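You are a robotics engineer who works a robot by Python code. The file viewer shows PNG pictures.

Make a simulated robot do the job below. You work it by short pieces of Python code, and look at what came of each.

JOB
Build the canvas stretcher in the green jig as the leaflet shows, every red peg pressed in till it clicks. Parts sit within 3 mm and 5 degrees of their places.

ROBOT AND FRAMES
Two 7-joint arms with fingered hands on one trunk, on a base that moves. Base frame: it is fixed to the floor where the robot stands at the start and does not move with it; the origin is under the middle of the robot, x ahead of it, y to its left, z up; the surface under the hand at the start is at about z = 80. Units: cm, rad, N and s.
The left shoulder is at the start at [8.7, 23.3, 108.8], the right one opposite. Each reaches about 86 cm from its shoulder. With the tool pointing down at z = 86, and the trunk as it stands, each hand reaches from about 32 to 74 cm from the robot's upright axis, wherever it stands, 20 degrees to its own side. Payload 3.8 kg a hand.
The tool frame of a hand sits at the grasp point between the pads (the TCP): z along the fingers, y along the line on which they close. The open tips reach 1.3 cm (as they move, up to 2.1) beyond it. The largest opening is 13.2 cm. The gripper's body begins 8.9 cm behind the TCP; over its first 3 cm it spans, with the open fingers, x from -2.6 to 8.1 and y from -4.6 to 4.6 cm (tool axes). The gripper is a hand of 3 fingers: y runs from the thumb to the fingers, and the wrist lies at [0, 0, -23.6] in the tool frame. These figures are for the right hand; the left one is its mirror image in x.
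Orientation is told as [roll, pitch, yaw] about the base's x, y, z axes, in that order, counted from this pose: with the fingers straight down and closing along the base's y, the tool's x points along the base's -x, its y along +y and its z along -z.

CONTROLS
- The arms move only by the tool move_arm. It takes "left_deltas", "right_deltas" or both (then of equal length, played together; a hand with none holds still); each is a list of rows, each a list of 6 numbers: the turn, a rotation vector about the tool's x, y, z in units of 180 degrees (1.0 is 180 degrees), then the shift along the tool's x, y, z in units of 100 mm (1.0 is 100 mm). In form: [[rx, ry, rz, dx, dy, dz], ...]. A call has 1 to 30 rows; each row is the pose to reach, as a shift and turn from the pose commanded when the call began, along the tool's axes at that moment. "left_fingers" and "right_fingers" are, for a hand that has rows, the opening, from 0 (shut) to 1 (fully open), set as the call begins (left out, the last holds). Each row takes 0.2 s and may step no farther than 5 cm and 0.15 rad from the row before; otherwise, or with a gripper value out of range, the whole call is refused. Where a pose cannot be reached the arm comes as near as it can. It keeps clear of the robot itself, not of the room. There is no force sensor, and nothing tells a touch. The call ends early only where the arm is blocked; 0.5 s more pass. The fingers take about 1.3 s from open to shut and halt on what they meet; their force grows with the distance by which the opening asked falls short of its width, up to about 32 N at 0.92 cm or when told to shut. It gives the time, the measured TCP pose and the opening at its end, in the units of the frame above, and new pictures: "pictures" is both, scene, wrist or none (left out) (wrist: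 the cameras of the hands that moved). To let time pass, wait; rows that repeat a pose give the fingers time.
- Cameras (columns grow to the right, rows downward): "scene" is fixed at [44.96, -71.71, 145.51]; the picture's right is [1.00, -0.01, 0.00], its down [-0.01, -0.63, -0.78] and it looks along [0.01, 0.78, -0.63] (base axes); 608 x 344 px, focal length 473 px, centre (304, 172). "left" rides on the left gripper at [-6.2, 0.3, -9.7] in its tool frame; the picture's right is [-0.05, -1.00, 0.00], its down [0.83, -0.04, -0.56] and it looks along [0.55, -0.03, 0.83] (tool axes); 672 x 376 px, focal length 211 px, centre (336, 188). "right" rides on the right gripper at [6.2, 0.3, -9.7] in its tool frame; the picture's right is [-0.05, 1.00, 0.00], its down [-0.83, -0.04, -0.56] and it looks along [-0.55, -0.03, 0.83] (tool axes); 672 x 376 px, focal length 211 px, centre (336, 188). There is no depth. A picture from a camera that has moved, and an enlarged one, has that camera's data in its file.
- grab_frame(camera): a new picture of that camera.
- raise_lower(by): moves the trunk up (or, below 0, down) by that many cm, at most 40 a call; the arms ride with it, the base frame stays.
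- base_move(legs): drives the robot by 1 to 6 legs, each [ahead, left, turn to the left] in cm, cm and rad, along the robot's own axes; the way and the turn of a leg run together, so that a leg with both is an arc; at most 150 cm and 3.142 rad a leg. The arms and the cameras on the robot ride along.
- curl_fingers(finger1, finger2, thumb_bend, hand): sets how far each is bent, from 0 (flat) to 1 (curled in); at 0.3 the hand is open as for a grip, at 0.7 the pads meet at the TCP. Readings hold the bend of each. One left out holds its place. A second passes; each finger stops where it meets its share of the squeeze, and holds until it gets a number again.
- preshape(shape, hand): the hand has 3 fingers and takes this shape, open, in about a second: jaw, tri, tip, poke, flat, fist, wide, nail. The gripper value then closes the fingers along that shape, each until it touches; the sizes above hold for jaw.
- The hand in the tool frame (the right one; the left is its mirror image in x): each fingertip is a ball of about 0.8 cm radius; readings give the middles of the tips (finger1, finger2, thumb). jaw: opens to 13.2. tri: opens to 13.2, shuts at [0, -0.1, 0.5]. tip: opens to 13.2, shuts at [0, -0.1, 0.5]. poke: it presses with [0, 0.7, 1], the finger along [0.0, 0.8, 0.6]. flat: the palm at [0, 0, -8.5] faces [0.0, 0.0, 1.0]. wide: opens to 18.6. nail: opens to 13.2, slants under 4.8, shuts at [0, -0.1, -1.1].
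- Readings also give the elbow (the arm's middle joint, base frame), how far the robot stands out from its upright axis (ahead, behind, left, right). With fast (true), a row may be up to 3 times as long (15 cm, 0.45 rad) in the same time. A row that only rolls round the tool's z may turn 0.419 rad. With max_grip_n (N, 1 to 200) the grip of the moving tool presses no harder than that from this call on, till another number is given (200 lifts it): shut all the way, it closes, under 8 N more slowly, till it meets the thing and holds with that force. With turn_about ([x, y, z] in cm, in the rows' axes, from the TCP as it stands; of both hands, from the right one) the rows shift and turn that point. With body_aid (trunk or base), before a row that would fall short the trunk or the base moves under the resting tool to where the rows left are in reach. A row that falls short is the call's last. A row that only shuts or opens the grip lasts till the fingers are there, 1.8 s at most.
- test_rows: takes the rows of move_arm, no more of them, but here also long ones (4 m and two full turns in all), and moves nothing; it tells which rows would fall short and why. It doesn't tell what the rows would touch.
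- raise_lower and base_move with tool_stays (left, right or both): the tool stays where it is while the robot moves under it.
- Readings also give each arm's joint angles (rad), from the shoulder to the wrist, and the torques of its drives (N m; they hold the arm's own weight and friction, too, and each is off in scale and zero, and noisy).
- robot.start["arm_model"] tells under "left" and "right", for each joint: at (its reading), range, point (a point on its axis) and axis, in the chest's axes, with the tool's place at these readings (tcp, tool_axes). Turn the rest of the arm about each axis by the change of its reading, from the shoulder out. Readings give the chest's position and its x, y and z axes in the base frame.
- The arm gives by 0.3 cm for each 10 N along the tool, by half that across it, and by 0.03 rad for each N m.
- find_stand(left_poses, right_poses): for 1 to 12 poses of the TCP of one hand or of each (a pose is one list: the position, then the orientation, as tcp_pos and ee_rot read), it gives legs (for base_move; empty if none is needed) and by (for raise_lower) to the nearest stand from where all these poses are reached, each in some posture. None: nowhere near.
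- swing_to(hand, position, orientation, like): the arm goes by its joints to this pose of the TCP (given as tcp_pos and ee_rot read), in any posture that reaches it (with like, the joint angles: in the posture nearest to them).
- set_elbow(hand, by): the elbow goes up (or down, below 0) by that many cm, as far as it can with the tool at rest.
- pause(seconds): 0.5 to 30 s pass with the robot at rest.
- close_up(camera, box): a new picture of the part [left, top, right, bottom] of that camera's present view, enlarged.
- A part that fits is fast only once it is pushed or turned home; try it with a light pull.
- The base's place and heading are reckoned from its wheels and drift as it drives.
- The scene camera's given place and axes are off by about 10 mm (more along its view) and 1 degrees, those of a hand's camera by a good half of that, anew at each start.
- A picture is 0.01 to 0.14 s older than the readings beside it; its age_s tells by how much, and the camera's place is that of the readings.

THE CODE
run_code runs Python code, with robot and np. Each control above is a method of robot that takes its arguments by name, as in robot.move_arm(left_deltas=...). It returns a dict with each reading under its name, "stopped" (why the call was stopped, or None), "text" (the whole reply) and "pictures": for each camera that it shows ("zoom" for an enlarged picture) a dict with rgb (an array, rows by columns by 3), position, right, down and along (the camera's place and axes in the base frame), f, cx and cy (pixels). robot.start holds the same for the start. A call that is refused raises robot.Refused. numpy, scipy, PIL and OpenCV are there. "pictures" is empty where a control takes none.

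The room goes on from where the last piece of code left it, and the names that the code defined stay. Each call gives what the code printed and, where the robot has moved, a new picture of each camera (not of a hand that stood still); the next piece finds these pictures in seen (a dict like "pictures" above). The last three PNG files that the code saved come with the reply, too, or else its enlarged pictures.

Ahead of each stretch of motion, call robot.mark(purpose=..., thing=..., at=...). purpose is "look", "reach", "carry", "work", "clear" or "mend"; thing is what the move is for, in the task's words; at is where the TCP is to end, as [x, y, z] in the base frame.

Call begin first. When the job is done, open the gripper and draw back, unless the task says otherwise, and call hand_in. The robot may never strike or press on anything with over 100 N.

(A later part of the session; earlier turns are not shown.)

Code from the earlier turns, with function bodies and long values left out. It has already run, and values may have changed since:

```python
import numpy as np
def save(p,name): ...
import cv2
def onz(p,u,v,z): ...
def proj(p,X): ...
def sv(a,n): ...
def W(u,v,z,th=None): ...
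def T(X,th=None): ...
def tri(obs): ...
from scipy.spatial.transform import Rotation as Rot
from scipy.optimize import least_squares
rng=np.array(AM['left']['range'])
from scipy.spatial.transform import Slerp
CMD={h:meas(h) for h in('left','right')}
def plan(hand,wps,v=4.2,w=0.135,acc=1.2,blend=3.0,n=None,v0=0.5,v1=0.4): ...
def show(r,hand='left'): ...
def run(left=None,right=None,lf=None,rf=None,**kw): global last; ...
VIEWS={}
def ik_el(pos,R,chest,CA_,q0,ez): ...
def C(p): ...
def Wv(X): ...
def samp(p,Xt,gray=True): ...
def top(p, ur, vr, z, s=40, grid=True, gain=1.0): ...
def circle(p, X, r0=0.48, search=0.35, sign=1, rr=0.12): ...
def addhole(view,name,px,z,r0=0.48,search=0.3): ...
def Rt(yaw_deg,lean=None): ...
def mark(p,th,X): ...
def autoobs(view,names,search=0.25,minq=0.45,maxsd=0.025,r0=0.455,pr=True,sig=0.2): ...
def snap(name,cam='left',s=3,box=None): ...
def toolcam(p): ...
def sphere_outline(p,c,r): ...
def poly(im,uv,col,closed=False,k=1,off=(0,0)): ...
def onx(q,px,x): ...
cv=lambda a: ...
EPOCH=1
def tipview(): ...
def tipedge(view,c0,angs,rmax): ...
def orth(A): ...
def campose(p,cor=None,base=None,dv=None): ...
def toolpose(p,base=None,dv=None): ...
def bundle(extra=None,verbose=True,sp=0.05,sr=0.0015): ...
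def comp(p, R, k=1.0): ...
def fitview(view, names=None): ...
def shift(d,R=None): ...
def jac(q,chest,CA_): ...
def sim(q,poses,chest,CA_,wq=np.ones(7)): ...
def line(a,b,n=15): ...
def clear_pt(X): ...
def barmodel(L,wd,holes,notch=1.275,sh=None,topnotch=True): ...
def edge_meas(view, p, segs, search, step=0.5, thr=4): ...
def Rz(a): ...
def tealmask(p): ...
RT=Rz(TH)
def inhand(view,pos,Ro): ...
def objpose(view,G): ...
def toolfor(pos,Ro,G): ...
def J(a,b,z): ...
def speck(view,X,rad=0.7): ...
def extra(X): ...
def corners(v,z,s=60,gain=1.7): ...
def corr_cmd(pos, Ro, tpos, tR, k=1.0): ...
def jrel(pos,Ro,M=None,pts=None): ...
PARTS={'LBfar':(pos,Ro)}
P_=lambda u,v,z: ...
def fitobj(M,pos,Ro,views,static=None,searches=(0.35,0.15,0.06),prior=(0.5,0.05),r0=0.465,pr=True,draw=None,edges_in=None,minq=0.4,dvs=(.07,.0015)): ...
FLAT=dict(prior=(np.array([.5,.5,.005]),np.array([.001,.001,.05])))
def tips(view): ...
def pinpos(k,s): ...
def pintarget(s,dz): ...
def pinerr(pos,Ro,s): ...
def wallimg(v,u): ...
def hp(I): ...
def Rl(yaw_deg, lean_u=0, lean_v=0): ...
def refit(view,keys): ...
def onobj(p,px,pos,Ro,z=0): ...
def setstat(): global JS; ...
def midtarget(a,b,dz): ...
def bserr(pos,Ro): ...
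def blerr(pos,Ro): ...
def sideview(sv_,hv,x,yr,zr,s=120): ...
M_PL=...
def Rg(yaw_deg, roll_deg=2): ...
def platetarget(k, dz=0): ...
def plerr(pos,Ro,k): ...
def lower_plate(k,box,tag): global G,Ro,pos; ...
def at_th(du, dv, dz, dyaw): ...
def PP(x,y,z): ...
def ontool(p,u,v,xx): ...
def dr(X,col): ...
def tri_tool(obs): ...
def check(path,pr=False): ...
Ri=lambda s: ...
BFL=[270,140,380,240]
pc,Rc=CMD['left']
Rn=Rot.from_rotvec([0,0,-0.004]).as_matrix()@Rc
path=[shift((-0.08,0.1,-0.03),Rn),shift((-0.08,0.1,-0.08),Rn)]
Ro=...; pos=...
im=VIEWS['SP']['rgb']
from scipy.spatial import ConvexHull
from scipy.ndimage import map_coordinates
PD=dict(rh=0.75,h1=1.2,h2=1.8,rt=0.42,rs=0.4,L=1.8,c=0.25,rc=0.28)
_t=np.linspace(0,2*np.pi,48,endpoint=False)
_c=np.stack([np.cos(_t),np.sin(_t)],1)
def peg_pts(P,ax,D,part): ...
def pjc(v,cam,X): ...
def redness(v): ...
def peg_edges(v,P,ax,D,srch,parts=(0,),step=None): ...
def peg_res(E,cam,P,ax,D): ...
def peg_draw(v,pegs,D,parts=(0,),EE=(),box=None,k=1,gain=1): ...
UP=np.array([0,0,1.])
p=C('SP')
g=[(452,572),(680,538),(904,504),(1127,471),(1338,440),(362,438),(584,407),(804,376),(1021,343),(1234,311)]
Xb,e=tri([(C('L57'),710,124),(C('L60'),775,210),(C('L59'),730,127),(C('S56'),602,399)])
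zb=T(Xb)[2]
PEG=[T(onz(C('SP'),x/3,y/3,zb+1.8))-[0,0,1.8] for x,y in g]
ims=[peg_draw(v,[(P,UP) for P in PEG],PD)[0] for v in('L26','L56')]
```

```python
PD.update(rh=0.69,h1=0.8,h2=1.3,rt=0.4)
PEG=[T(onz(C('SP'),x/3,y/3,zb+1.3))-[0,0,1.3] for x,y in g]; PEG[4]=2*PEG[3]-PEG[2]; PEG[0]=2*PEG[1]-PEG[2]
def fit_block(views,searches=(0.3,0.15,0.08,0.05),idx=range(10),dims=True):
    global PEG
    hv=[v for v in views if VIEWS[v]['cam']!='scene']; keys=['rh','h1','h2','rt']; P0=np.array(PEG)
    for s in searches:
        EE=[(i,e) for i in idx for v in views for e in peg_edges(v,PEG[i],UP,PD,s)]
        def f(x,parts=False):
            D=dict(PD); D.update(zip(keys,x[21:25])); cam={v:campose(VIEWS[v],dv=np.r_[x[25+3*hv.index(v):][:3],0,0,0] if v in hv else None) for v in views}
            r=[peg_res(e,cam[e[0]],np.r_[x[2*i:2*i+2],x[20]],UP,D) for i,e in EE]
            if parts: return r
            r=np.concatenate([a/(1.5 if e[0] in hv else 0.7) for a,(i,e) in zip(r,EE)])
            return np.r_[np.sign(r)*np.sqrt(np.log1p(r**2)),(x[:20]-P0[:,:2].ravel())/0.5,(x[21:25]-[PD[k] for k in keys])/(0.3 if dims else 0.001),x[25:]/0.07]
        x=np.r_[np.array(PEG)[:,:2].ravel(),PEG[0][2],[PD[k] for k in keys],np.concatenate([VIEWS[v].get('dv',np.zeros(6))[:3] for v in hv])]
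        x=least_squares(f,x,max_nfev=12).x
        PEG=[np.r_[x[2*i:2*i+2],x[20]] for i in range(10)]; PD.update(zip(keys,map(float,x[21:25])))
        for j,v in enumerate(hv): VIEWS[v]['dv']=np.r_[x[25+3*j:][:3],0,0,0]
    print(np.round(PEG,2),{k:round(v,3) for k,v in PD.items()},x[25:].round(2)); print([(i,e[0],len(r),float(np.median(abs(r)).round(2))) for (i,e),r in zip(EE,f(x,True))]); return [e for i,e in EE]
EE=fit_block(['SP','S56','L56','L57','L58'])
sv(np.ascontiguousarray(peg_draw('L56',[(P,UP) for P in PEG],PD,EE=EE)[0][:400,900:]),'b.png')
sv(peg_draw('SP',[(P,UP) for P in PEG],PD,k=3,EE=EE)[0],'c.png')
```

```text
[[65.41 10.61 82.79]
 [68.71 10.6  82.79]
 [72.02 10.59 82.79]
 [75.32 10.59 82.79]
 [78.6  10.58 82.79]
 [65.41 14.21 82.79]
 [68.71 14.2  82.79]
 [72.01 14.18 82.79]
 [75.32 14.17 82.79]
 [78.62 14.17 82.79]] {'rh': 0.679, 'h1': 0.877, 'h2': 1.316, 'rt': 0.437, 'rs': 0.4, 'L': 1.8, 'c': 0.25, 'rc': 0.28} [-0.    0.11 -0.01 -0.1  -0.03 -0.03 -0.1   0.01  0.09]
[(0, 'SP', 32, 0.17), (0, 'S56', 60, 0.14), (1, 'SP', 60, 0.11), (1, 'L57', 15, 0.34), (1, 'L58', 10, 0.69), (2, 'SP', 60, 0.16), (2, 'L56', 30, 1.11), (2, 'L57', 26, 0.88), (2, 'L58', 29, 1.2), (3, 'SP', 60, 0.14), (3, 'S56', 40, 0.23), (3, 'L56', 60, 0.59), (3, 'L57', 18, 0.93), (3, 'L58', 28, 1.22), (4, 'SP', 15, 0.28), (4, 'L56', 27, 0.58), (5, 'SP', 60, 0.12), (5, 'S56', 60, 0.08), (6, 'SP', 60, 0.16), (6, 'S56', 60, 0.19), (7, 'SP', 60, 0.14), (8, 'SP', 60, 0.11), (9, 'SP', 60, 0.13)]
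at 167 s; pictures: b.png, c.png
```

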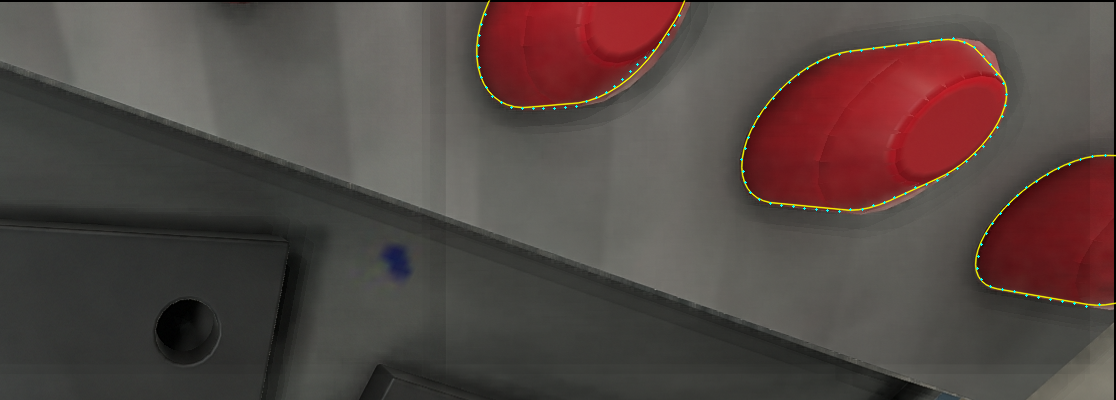

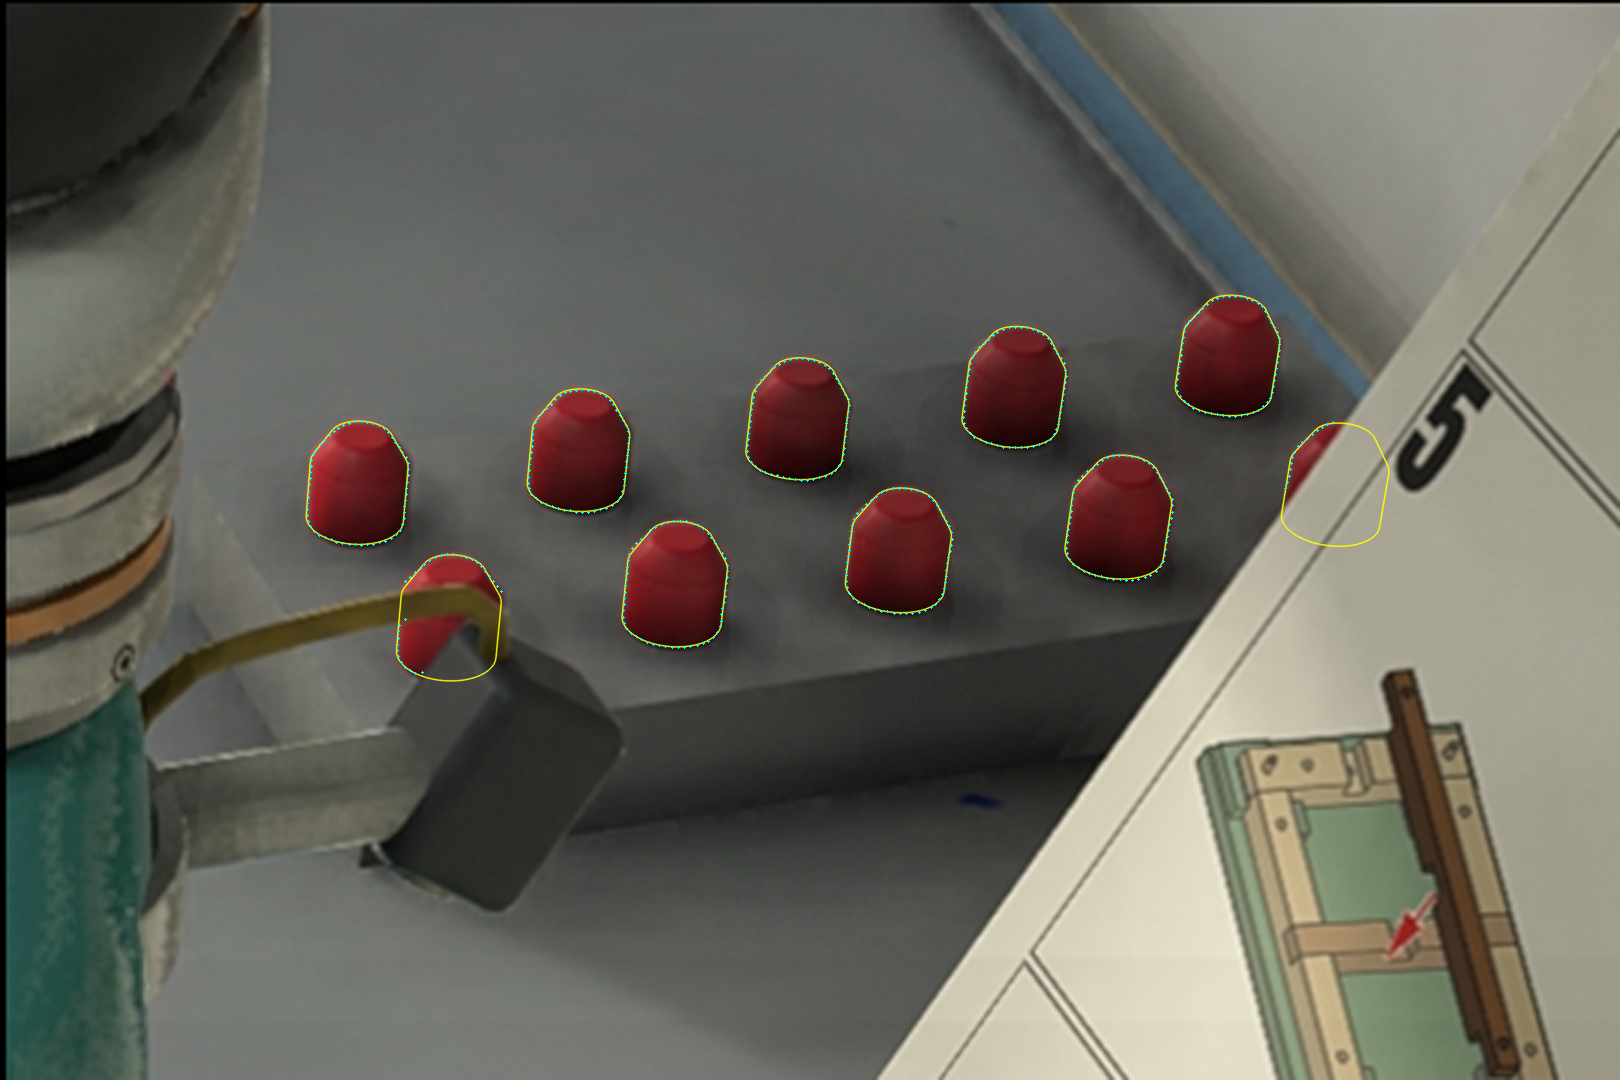

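```python
YP=50; RP=Rg(YP,4); GP=np.array([0,0.255,0.42])     # grip point of a peg head in the tool frame
def pegtool(P,h,R): return Wv(np.array(P)+[0,0,h])-R@GP
p0,R0=CMD['left']; pe=pegtool(PEG[5],4.2,RP)
sl=Slerp([0,1],Rot.from_matrix([R0,RP])); Ri=lambda s:sl(s).as_matrix()
wps=[(p0+[0,0,3.0],Ri(0)),(W(55,1,87.8),Ri(0.5)),(pe,RP)]
path=[(p0-[0,0,0.04],R0)]*2+plan('left',wps,v=4.4,acc=1.1,blend=2.5); w=check(path); print(T(pe))
assert w['leaflet']>1.5
mark('reach','red peg',pe)
run(left=path,lf=3.7/13.2,max_grip_n=200)
last=robot.preshape(shape='jaw',hand='left'); show(last,'left')
snap('L73'); snap('S73','scene',6,BFL); snap('SP2','scene',6,[335,85,425,145])
PARTS['PFL']=fitobj(M_PL,*platetarget('FL'),['S73'],searches=(0.3,0.15,0.06),draw=['b.png'],r0=0.47,**FLAT); plerr(*PARTS['PFL'],'FL')
EE=fit_block(['SP','SP2','L73','L56'],searches=(0.2,0.08,0.05))
sv(np.ascontiguousarray(peg_draw('L73',[(P,UP) for P in PEG],PD,EE=EE)[0][:,100:1900]),'a.png')
```

```text
check 13 {'shelf': 4.5, 'bracket': 5.8, 'leaflet': 4.6, 'wall': 11.4, 'joint': 0.31, 'err': 0} end elbow [ 45.5  33.7 113.5] [ 1.46  1.77 -1.01  1.77 -1.36  1.54  0.17]
[65.62850204 14.02708222 87.39422132]
left t 170.5 stopped None uvz [65.53 14.01 87.29] cmd [65.63 14.03 87.39] rpy [0.073, -0.001, 1.126] rot err [0.0023 0.0024 0.0033] open 3.77 elbow [ 45.7  33.8 113.1] q [1.403, 1.758, -0.948, 1.759, -1.375, 1.553, 0.175]
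left t 171.4 stopped None uvz [65.73 14.08 87.32] cmd [65.63 14.03 87.39] rpy [0.073, -0.003, 1.125] rot err [0.0041 0.0016 0.0023] open 12.94 elbow [ 45.7  33.8 113.1] q [1.405, 1.758, -0.948, 1.763, -1.377, 1.553, 0.176]
fit pos [ 53.02  -10.051  84.24 ] rpy [-0.0001 -0.0003 -1.5816] sd [0.007 0.011 0.005 0.001 0.001 0.002]
  holes [('S73', 0.0, 0.0, 1.2), ('S73', 4.7, 0.0, 0.7), ('S73', 0.0, -4.7, 0.6)] edges [('S73', 46, 0.26)] static 0 [] dv []
hole bottom - pin top [ 0.008  0.008 -0.8  ] rot err [-0.0003  0.0001 -0.001 ] top above seat -0.0
[[65.4  10.58 82.81]
 [68.7  10.57 82.81]
 [72.   10.56 82.81]
 [75.3  10.56 82.81]
 [78.59 10.55 82.81]
 [65.4  14.17 82.81]
 [68.7  14.17 82.81]
 [72.   14.16 82.81]
 [75.3  14.15 82.81]
 [78.6  14.14 82.81]] {'rh': 0.679, 'h1': 0.887, 'h2': 1.317, 'rt': 0.436, 'rs': 0.4, 'L': 1.8, 'c': 0.25, 'rc': 0.28} [-0.05 -0.02  0.04 -0.02  0.08  0.02]
[(0, 'SP', 32, 0.17), (0, 'SP2', 60, 0.09), (0, 'L73', 60, 0.28), (1, 'SP', 60, 0.13), (1, 'SP2', 60, 0.12), (1, 'L73', 60, 0.32), (2, 'SP', 60, 0.14), (2, 'SP2', 60, 0.14), (2, 'L73', 60, 0.39), (2, 'L56', 30, 1.24), (3, 'SP', 60, 0.13), (3, 'SP2', 60, 0.19), (3, 'L73', 60, 0.36), (3, 'L56', 60, 0.73), (4, 'SP', 15, 0.24), (4, 'SP2', 15, 0.21), (4, 'L73', 60, 0.39), (4, 'L56', 27, 0.61), (5, 'SP', 60, 0.13), (5, 'SP2', 60, 0.13), (5, 'L73', 60, 0.42), (6, 'SP', 60, 0.17), (6, 'SP2', 60, 0.16), (6, 'L73', 60, 0.33), (7, 'SP', 60, 0.18), (7, 'SP2', 58, 0.21), (7, 'L73', 60, 0.34), (8, 'SP', 60, 0.15), (8, 'SP2', 52, 0.16), (8, 'L73', 60, 0.46), (9, 'SP', 60, 0.12), (9, 'SP2', 60, 0.12), (9, 'L73', 33, 0.52)]
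at 171 s; pictures: scene, left, b.png, a.png
```

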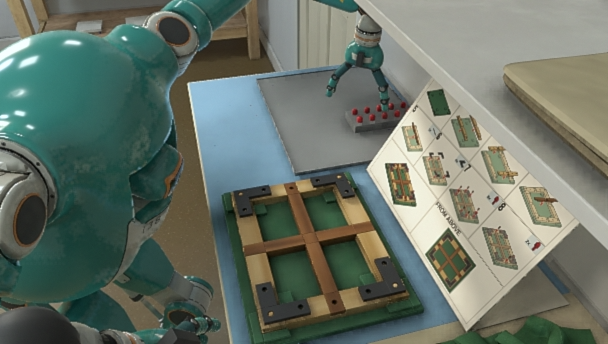

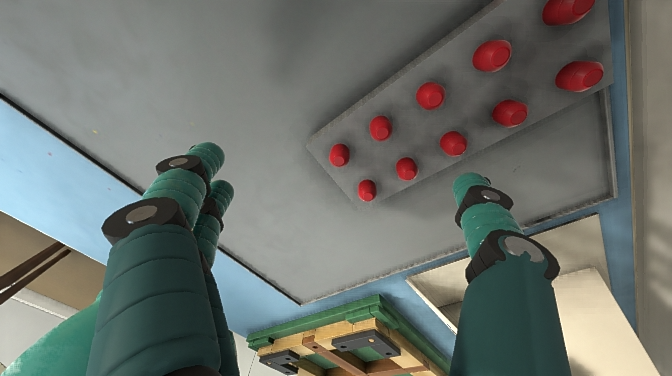

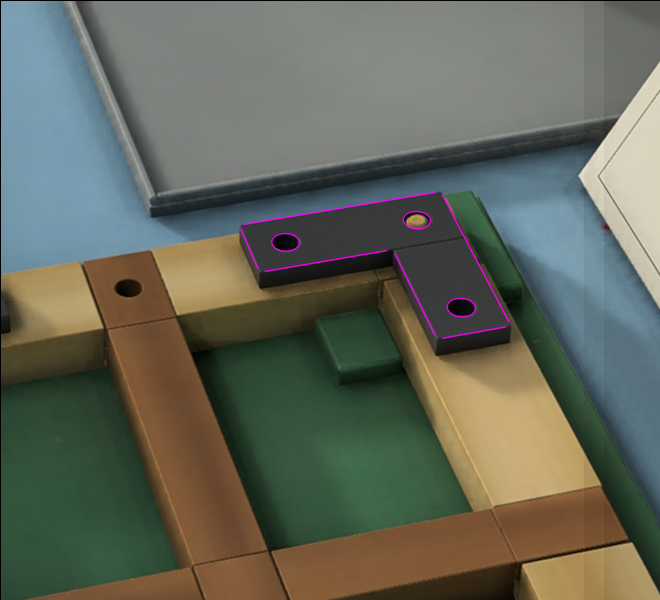

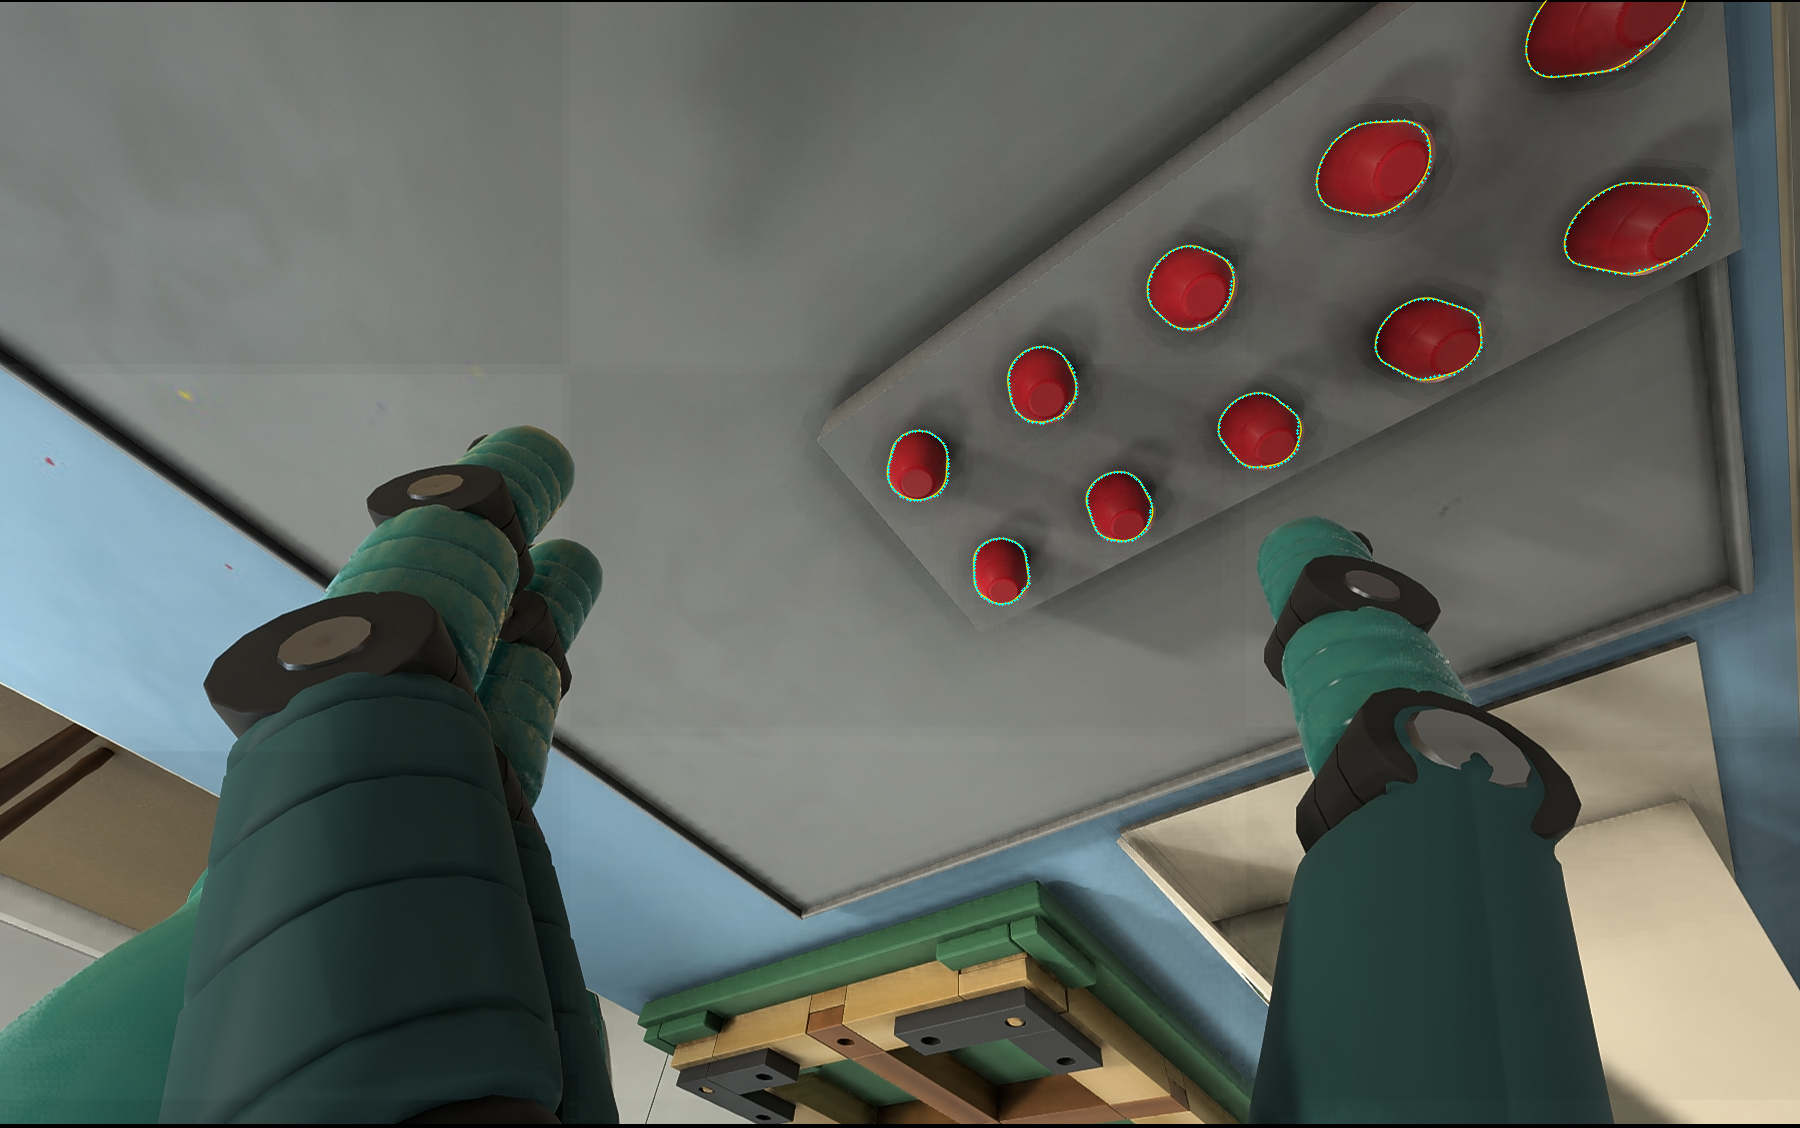

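```python
path=[(pegtool(PEG[5],h,RP),RP) for h in(4.15,4.0,3.7,3.2,2.5,1.8,1.3,1.1)]
mark('reach','red peg',path[-1][0])
run(left=path,lf=2.1/13.2)
BP=[335,85,425,145]
snap('L74'); snap('S74','scene',6,BP)
def fit_dv(v,idx,searches=(0.25,0.08,0.05)):
    # place of the hand from the pegs that stand in the block
    x=VIEWS[v].get('dv',np.zeros(6))[:3].copy()
    for s in searches:
        EE=[(i,e) for i in idx for e in peg_edges(v,PEG[i],UP,PD,s)]
        def f(x):
            cam=campose(VIEWS[v],dv=np.r_[x,0,0,0]); r=np.concatenate([peg_res(e,cam,PEG[i],UP,PD) for i,e in EE])/1.5
            return np.r_[np.sign(r)*np.sqrt(np.log1p(r**2)),x/0.07]
        x=least_squares(f,x,max_nfev=10).x; VIEWS[v]['dv']=np.r_[x,0,0,0]
    print('dv',x.round(3),[(i,len(e[2])) for i,e in EE]); return [e for i,e in EE]
def griprel(v,P):
    t,R=toolpose(VIEWS[v]); print('grip point - peg base',(T(t+R@GP)-P).round(2),'tips',[(T(t+R@x)-P).round(2).tolist() for x in VIEWS[v]['tips']],'radial',[round(float(np.linalg.norm((T(t+R@x)-P)[:2])),2) for x in VIEWS[v]['tips']]); return T(t+R@GP)-P
EE=fit_dv('L74',range(10)); griprel('L74',PEG[5])
sv(peg_draw('L74',[(P,UP) for P in PEG],PD,EE=EE,box=[600,250,1500,850],k=2)[0],'a.png'); sv(peg_draw('S74',[],PD,k=3)[0],'b.png')
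```

```text
left t 175.5 stopped None uvz [65.49 13.98 84.28] cmd [65.62 13.98 84.31] rpy [0.073, -0.003, 1.125] rot err [0.0041 0.0016 0.0023] open 2.09 elbow [ 46.   33.4 112.4] q [1.429, 1.749, -1.061, 1.777, -1.398, 1.464, 0.183]
dv [0.076 0.055 0.01 ] [(0, 45), (1, 27), (2, 60), (3, 60), (4, 44), (5, 60), (6, 60), (7, 60), (8, 60), (9, 19)]
grip point - peg base [-0.04  0.03  1.08] tips [[-0.59, 2.04, 1.11], [-1.99, 0.09, 1.09], [1.69, -1.31, 0.98]] radial [2.13, 1.99, 2.14]
at 176 s; pictures: scene, left, a.png, b.png
```

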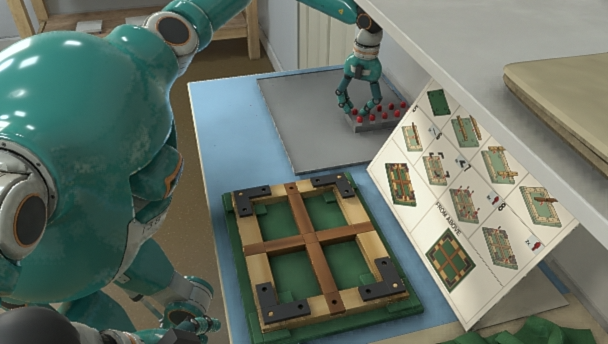

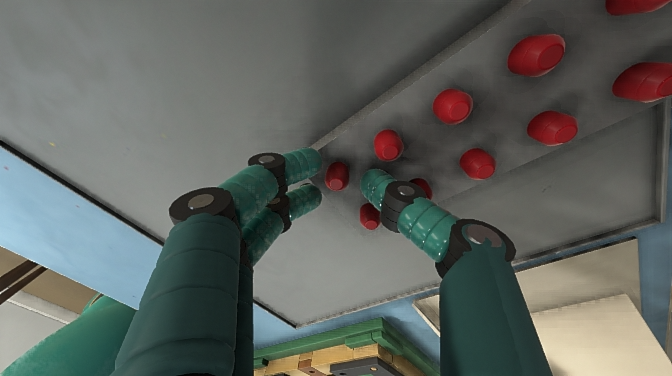

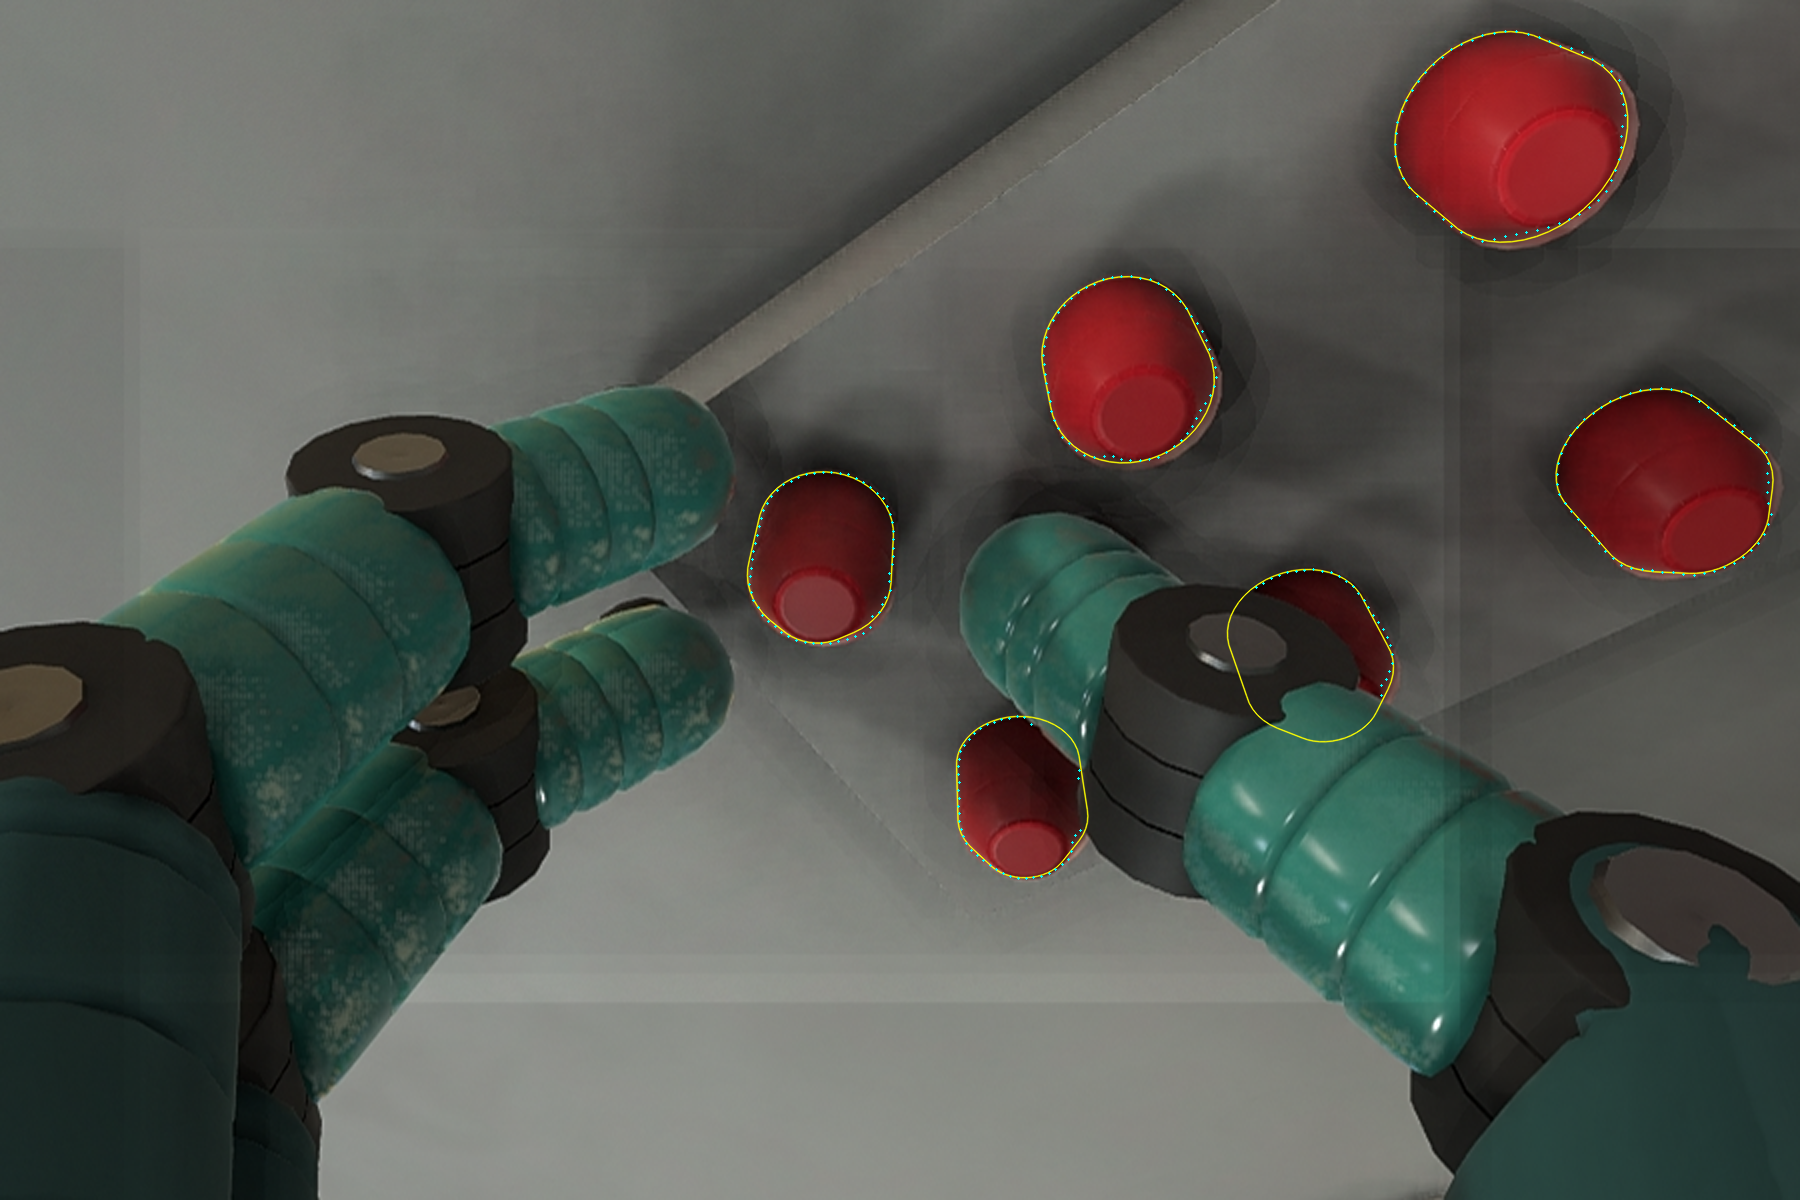

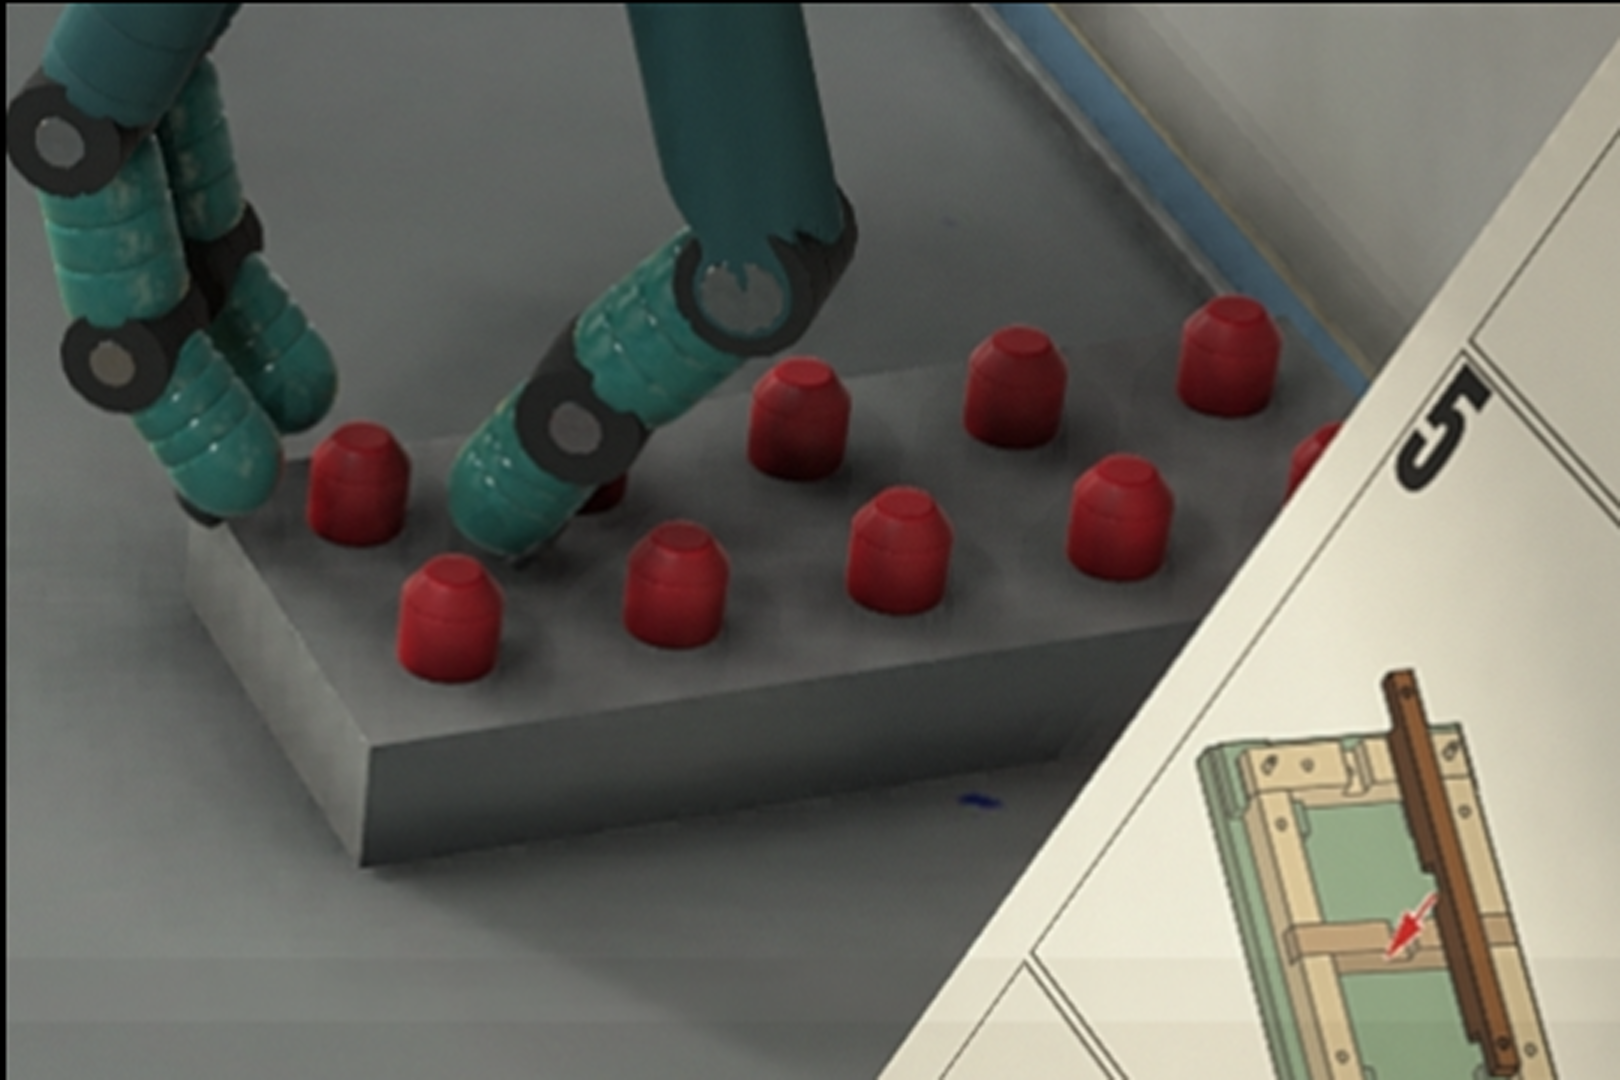

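```python
path=[shift((0.03,-0.02,-0.15))]*2
mark('reach','red peg',path[-1][0])
run(left=path,lf=0,max_grip_n=10); print(last['left_fingertips'])
snap('L75'); snap('S75','scene',6,BP)
EE=fit_dv('L75',[0,2,3,4,6,7,8]); griprel('L75',PEG[5])
sv(peg_draw('L75',[(P,UP) for P in PEG],PD,EE=EE,box=[700,350,1300,750],k=3)[0],'a.png'); sv(peg_draw('S75',[(PEG[5],UP)],PD,k=4,box=[0,0,360,300])[0],'b.png')
```

```text
left t 176.4 stopped None uvz [65.49 13.95 84.25] cmd [65.65 13.96 84.16] rpy [0.071, -0.003, 1.124] rot err [ 0.0032 -0.0002  0.0013] open 0.27 elbow [ 46.   33.4 112.4] q [1.429, 1.749, -1.061, 1.777, -1.398, 1.463, 0.183]
[[-1.24, 1.14, 0.62], [1.19, 1.14, 0.58], [-0.02, -1.13, 0.46]]
dv [ 0.083  0.06  -0.008] [(0, 27), (2, 60), (3, 60), (4, 44), (6, 60), (7, 60), (8, 60)]
grip point - peg base [-0.03  0.01  1.03] tips [[0.07, 1.53, 0.9], [-1.48, -0.33, 0.93], [1.04, -0.86, 0.89]] radial [1.53, 1.52, 1.35]
at 176 s; pictures: scene, left, a.png, b.png
```

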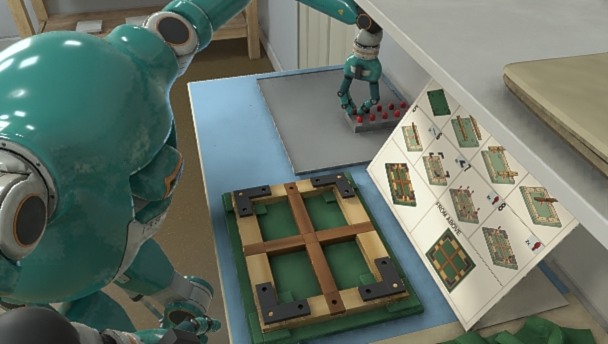

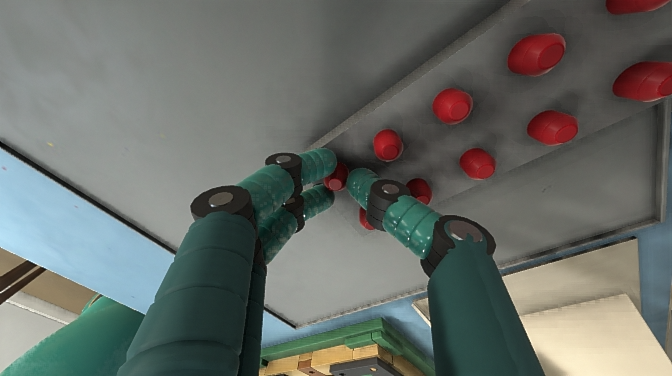

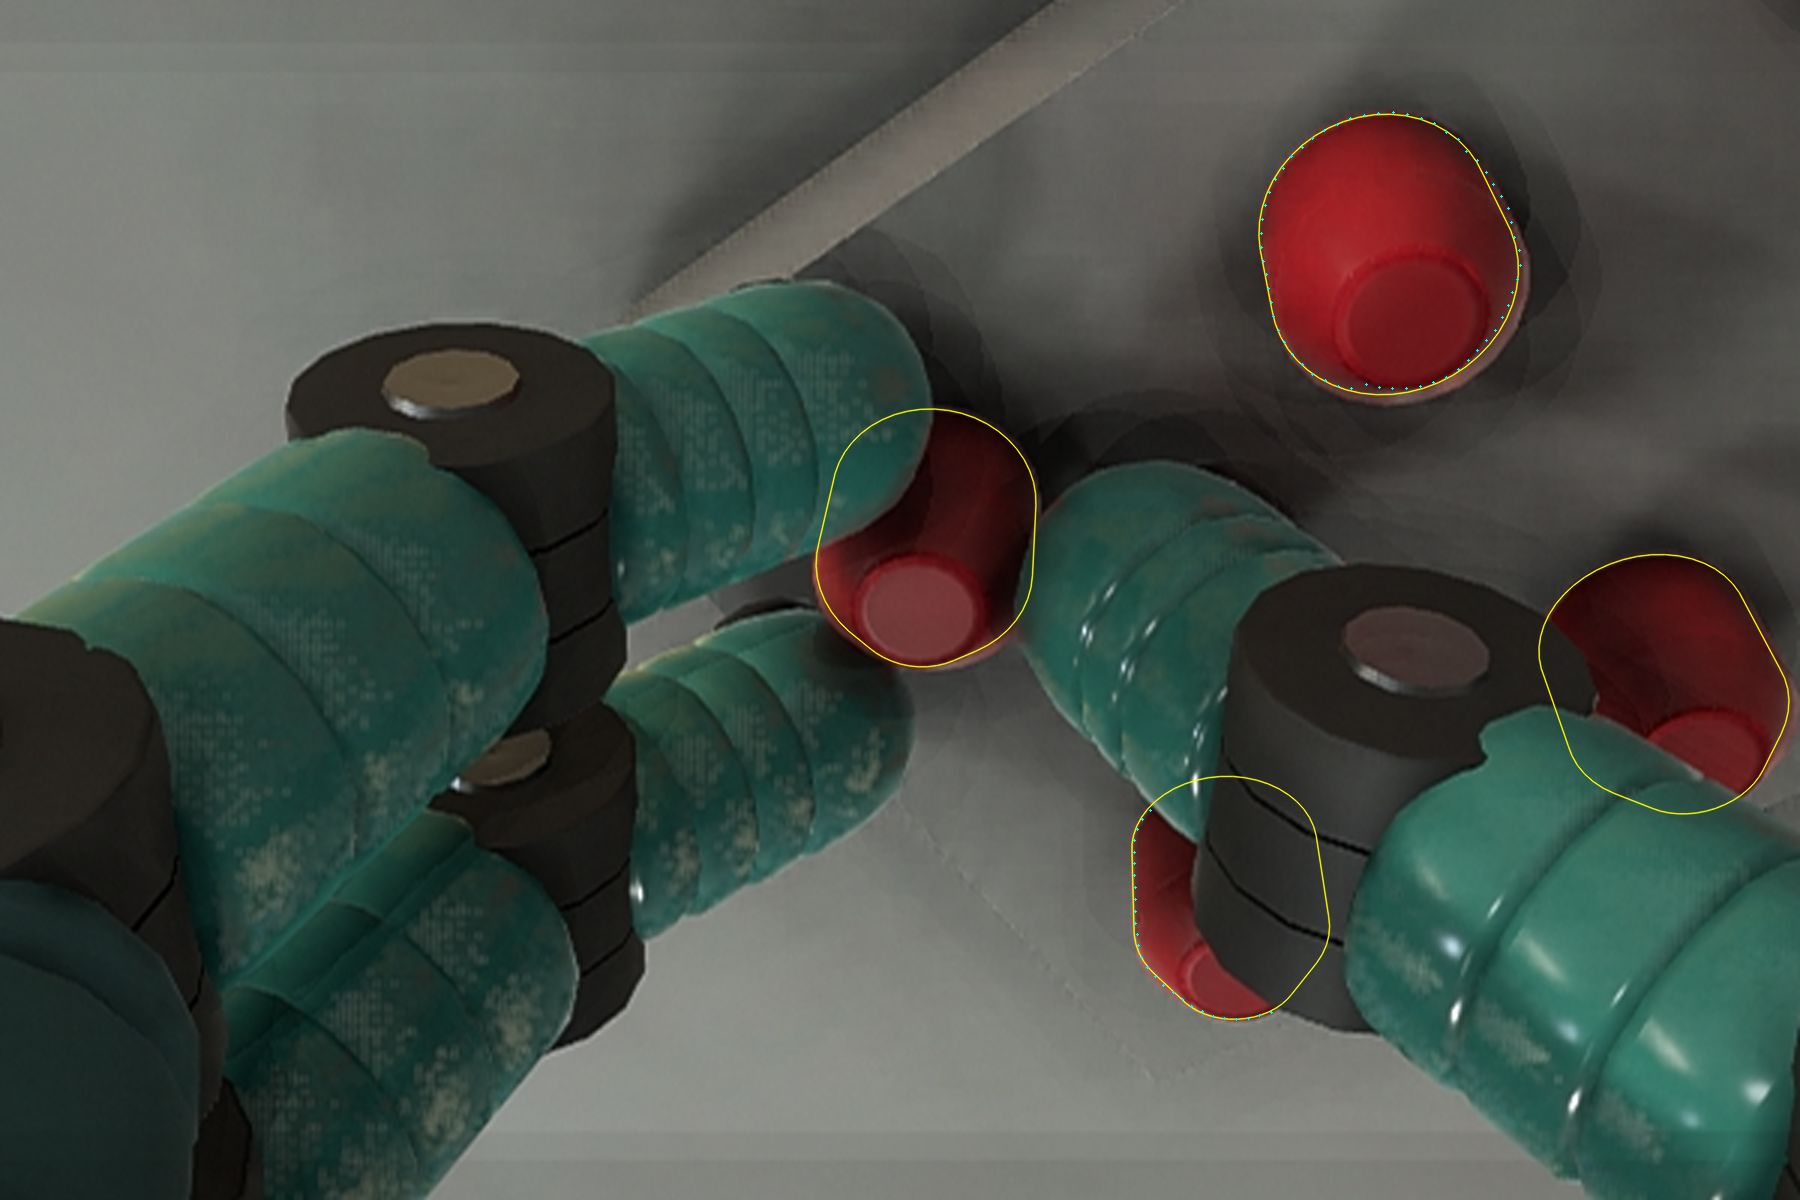

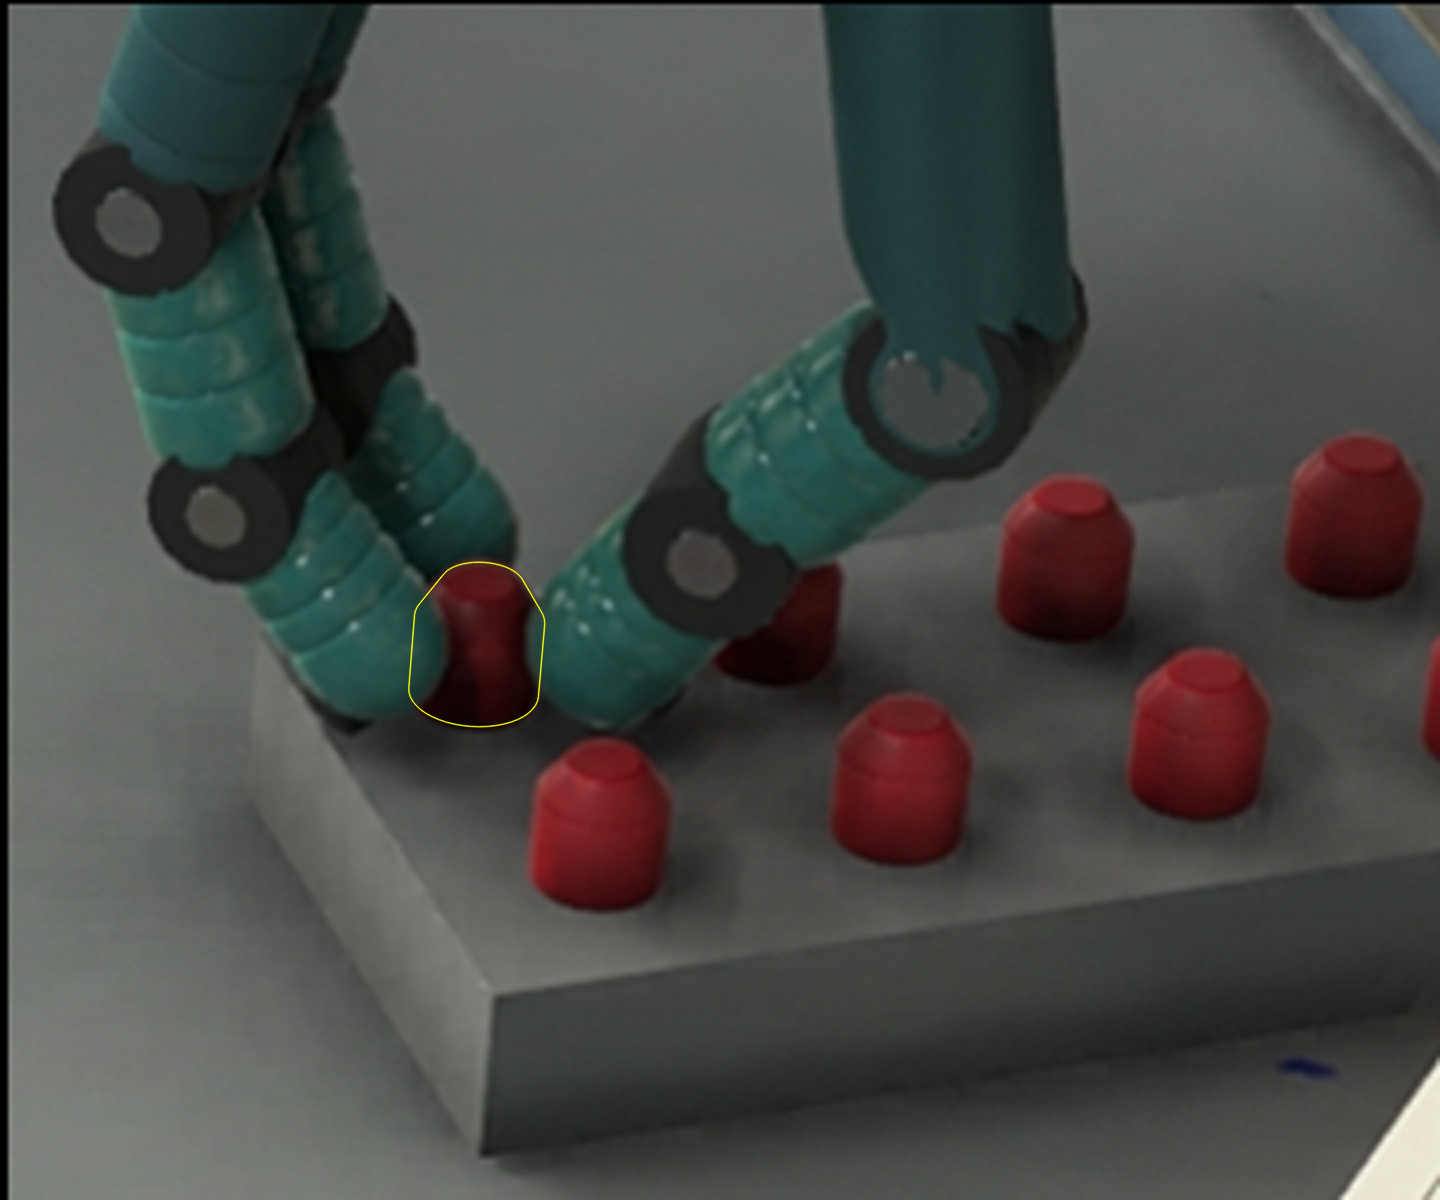

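```python
path=[shift((0,0,h)) for h in(0.5,1.3,2.2,3.2,3.9)]
mark('carry','red peg',path[-1][0])
run(left=path); print(last['left_fingertips'])
snap('L76'); snap('S76','scene',6,[335,75,425,145]); snap('Z76','left',6,[280,125,392,225])
EE=fit_dv('L76',[0,1,2,3,4,7,8]); 
t,R=toolpose(VIEWS['L75']); GPEG=(R.T@(Wv(PEG[5])-t),R.T@UP)
t,R=toolpose(VIEWS['L76']); P=T(t+R@GPEG[0]); ax=RT.T@R@GPEG[1]; print(P,ax,GPEG)
VIEWS['Z76']['dv']=VIEWS['L76']['dv']
a=peg_draw('Z76',[(P,ax)],PD,parts=(0,1),k=2)[0]; a0=peg_draw('Z76',[],PD,k=2)[0]
sv(np.hstack([a0[:,300:1100],a[:,300:1100]]),'a.png'); sv(np.hstack([peg_draw('S76',pp,PD,parts=(0,1),k=5,box=[30,50,210,280])[0] for pp in([],[(P,ax)])]),'b.png')
```

```text
left t 177.8 stopped None uvz [65.7  13.98 88.13] cmd [65.65 13.96 88.06] rpy [0.071, -0.003, 1.124] rot err [ 0.0032 -0.0002  0.0013] open 0.22 elbow [ 45.7  33.7 113.4] q [1.48, 1.768, -1.012, 1.761, -1.365, 1.56, 0.175]
[[-1.24, 0.99, 0.62], [1.15, 0.87, 0.51], [-0.01, -0.88, 0.4]]
dv [-0.002  0.025 -0.044] [(1, 60), (2, 60), (3, 60), (4, 60), (7, 60), (8, 60)]
[65.52126618 14.18282065 86.6566806 ] [ 0. -0.  1.] (array([-0.01404831,  0.1530184 ,  1.44369757]), array([-0.003     ,  0.07094004, -0.99747607]))
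at 178 s; pictures: scene, left, a.png, b.png
```

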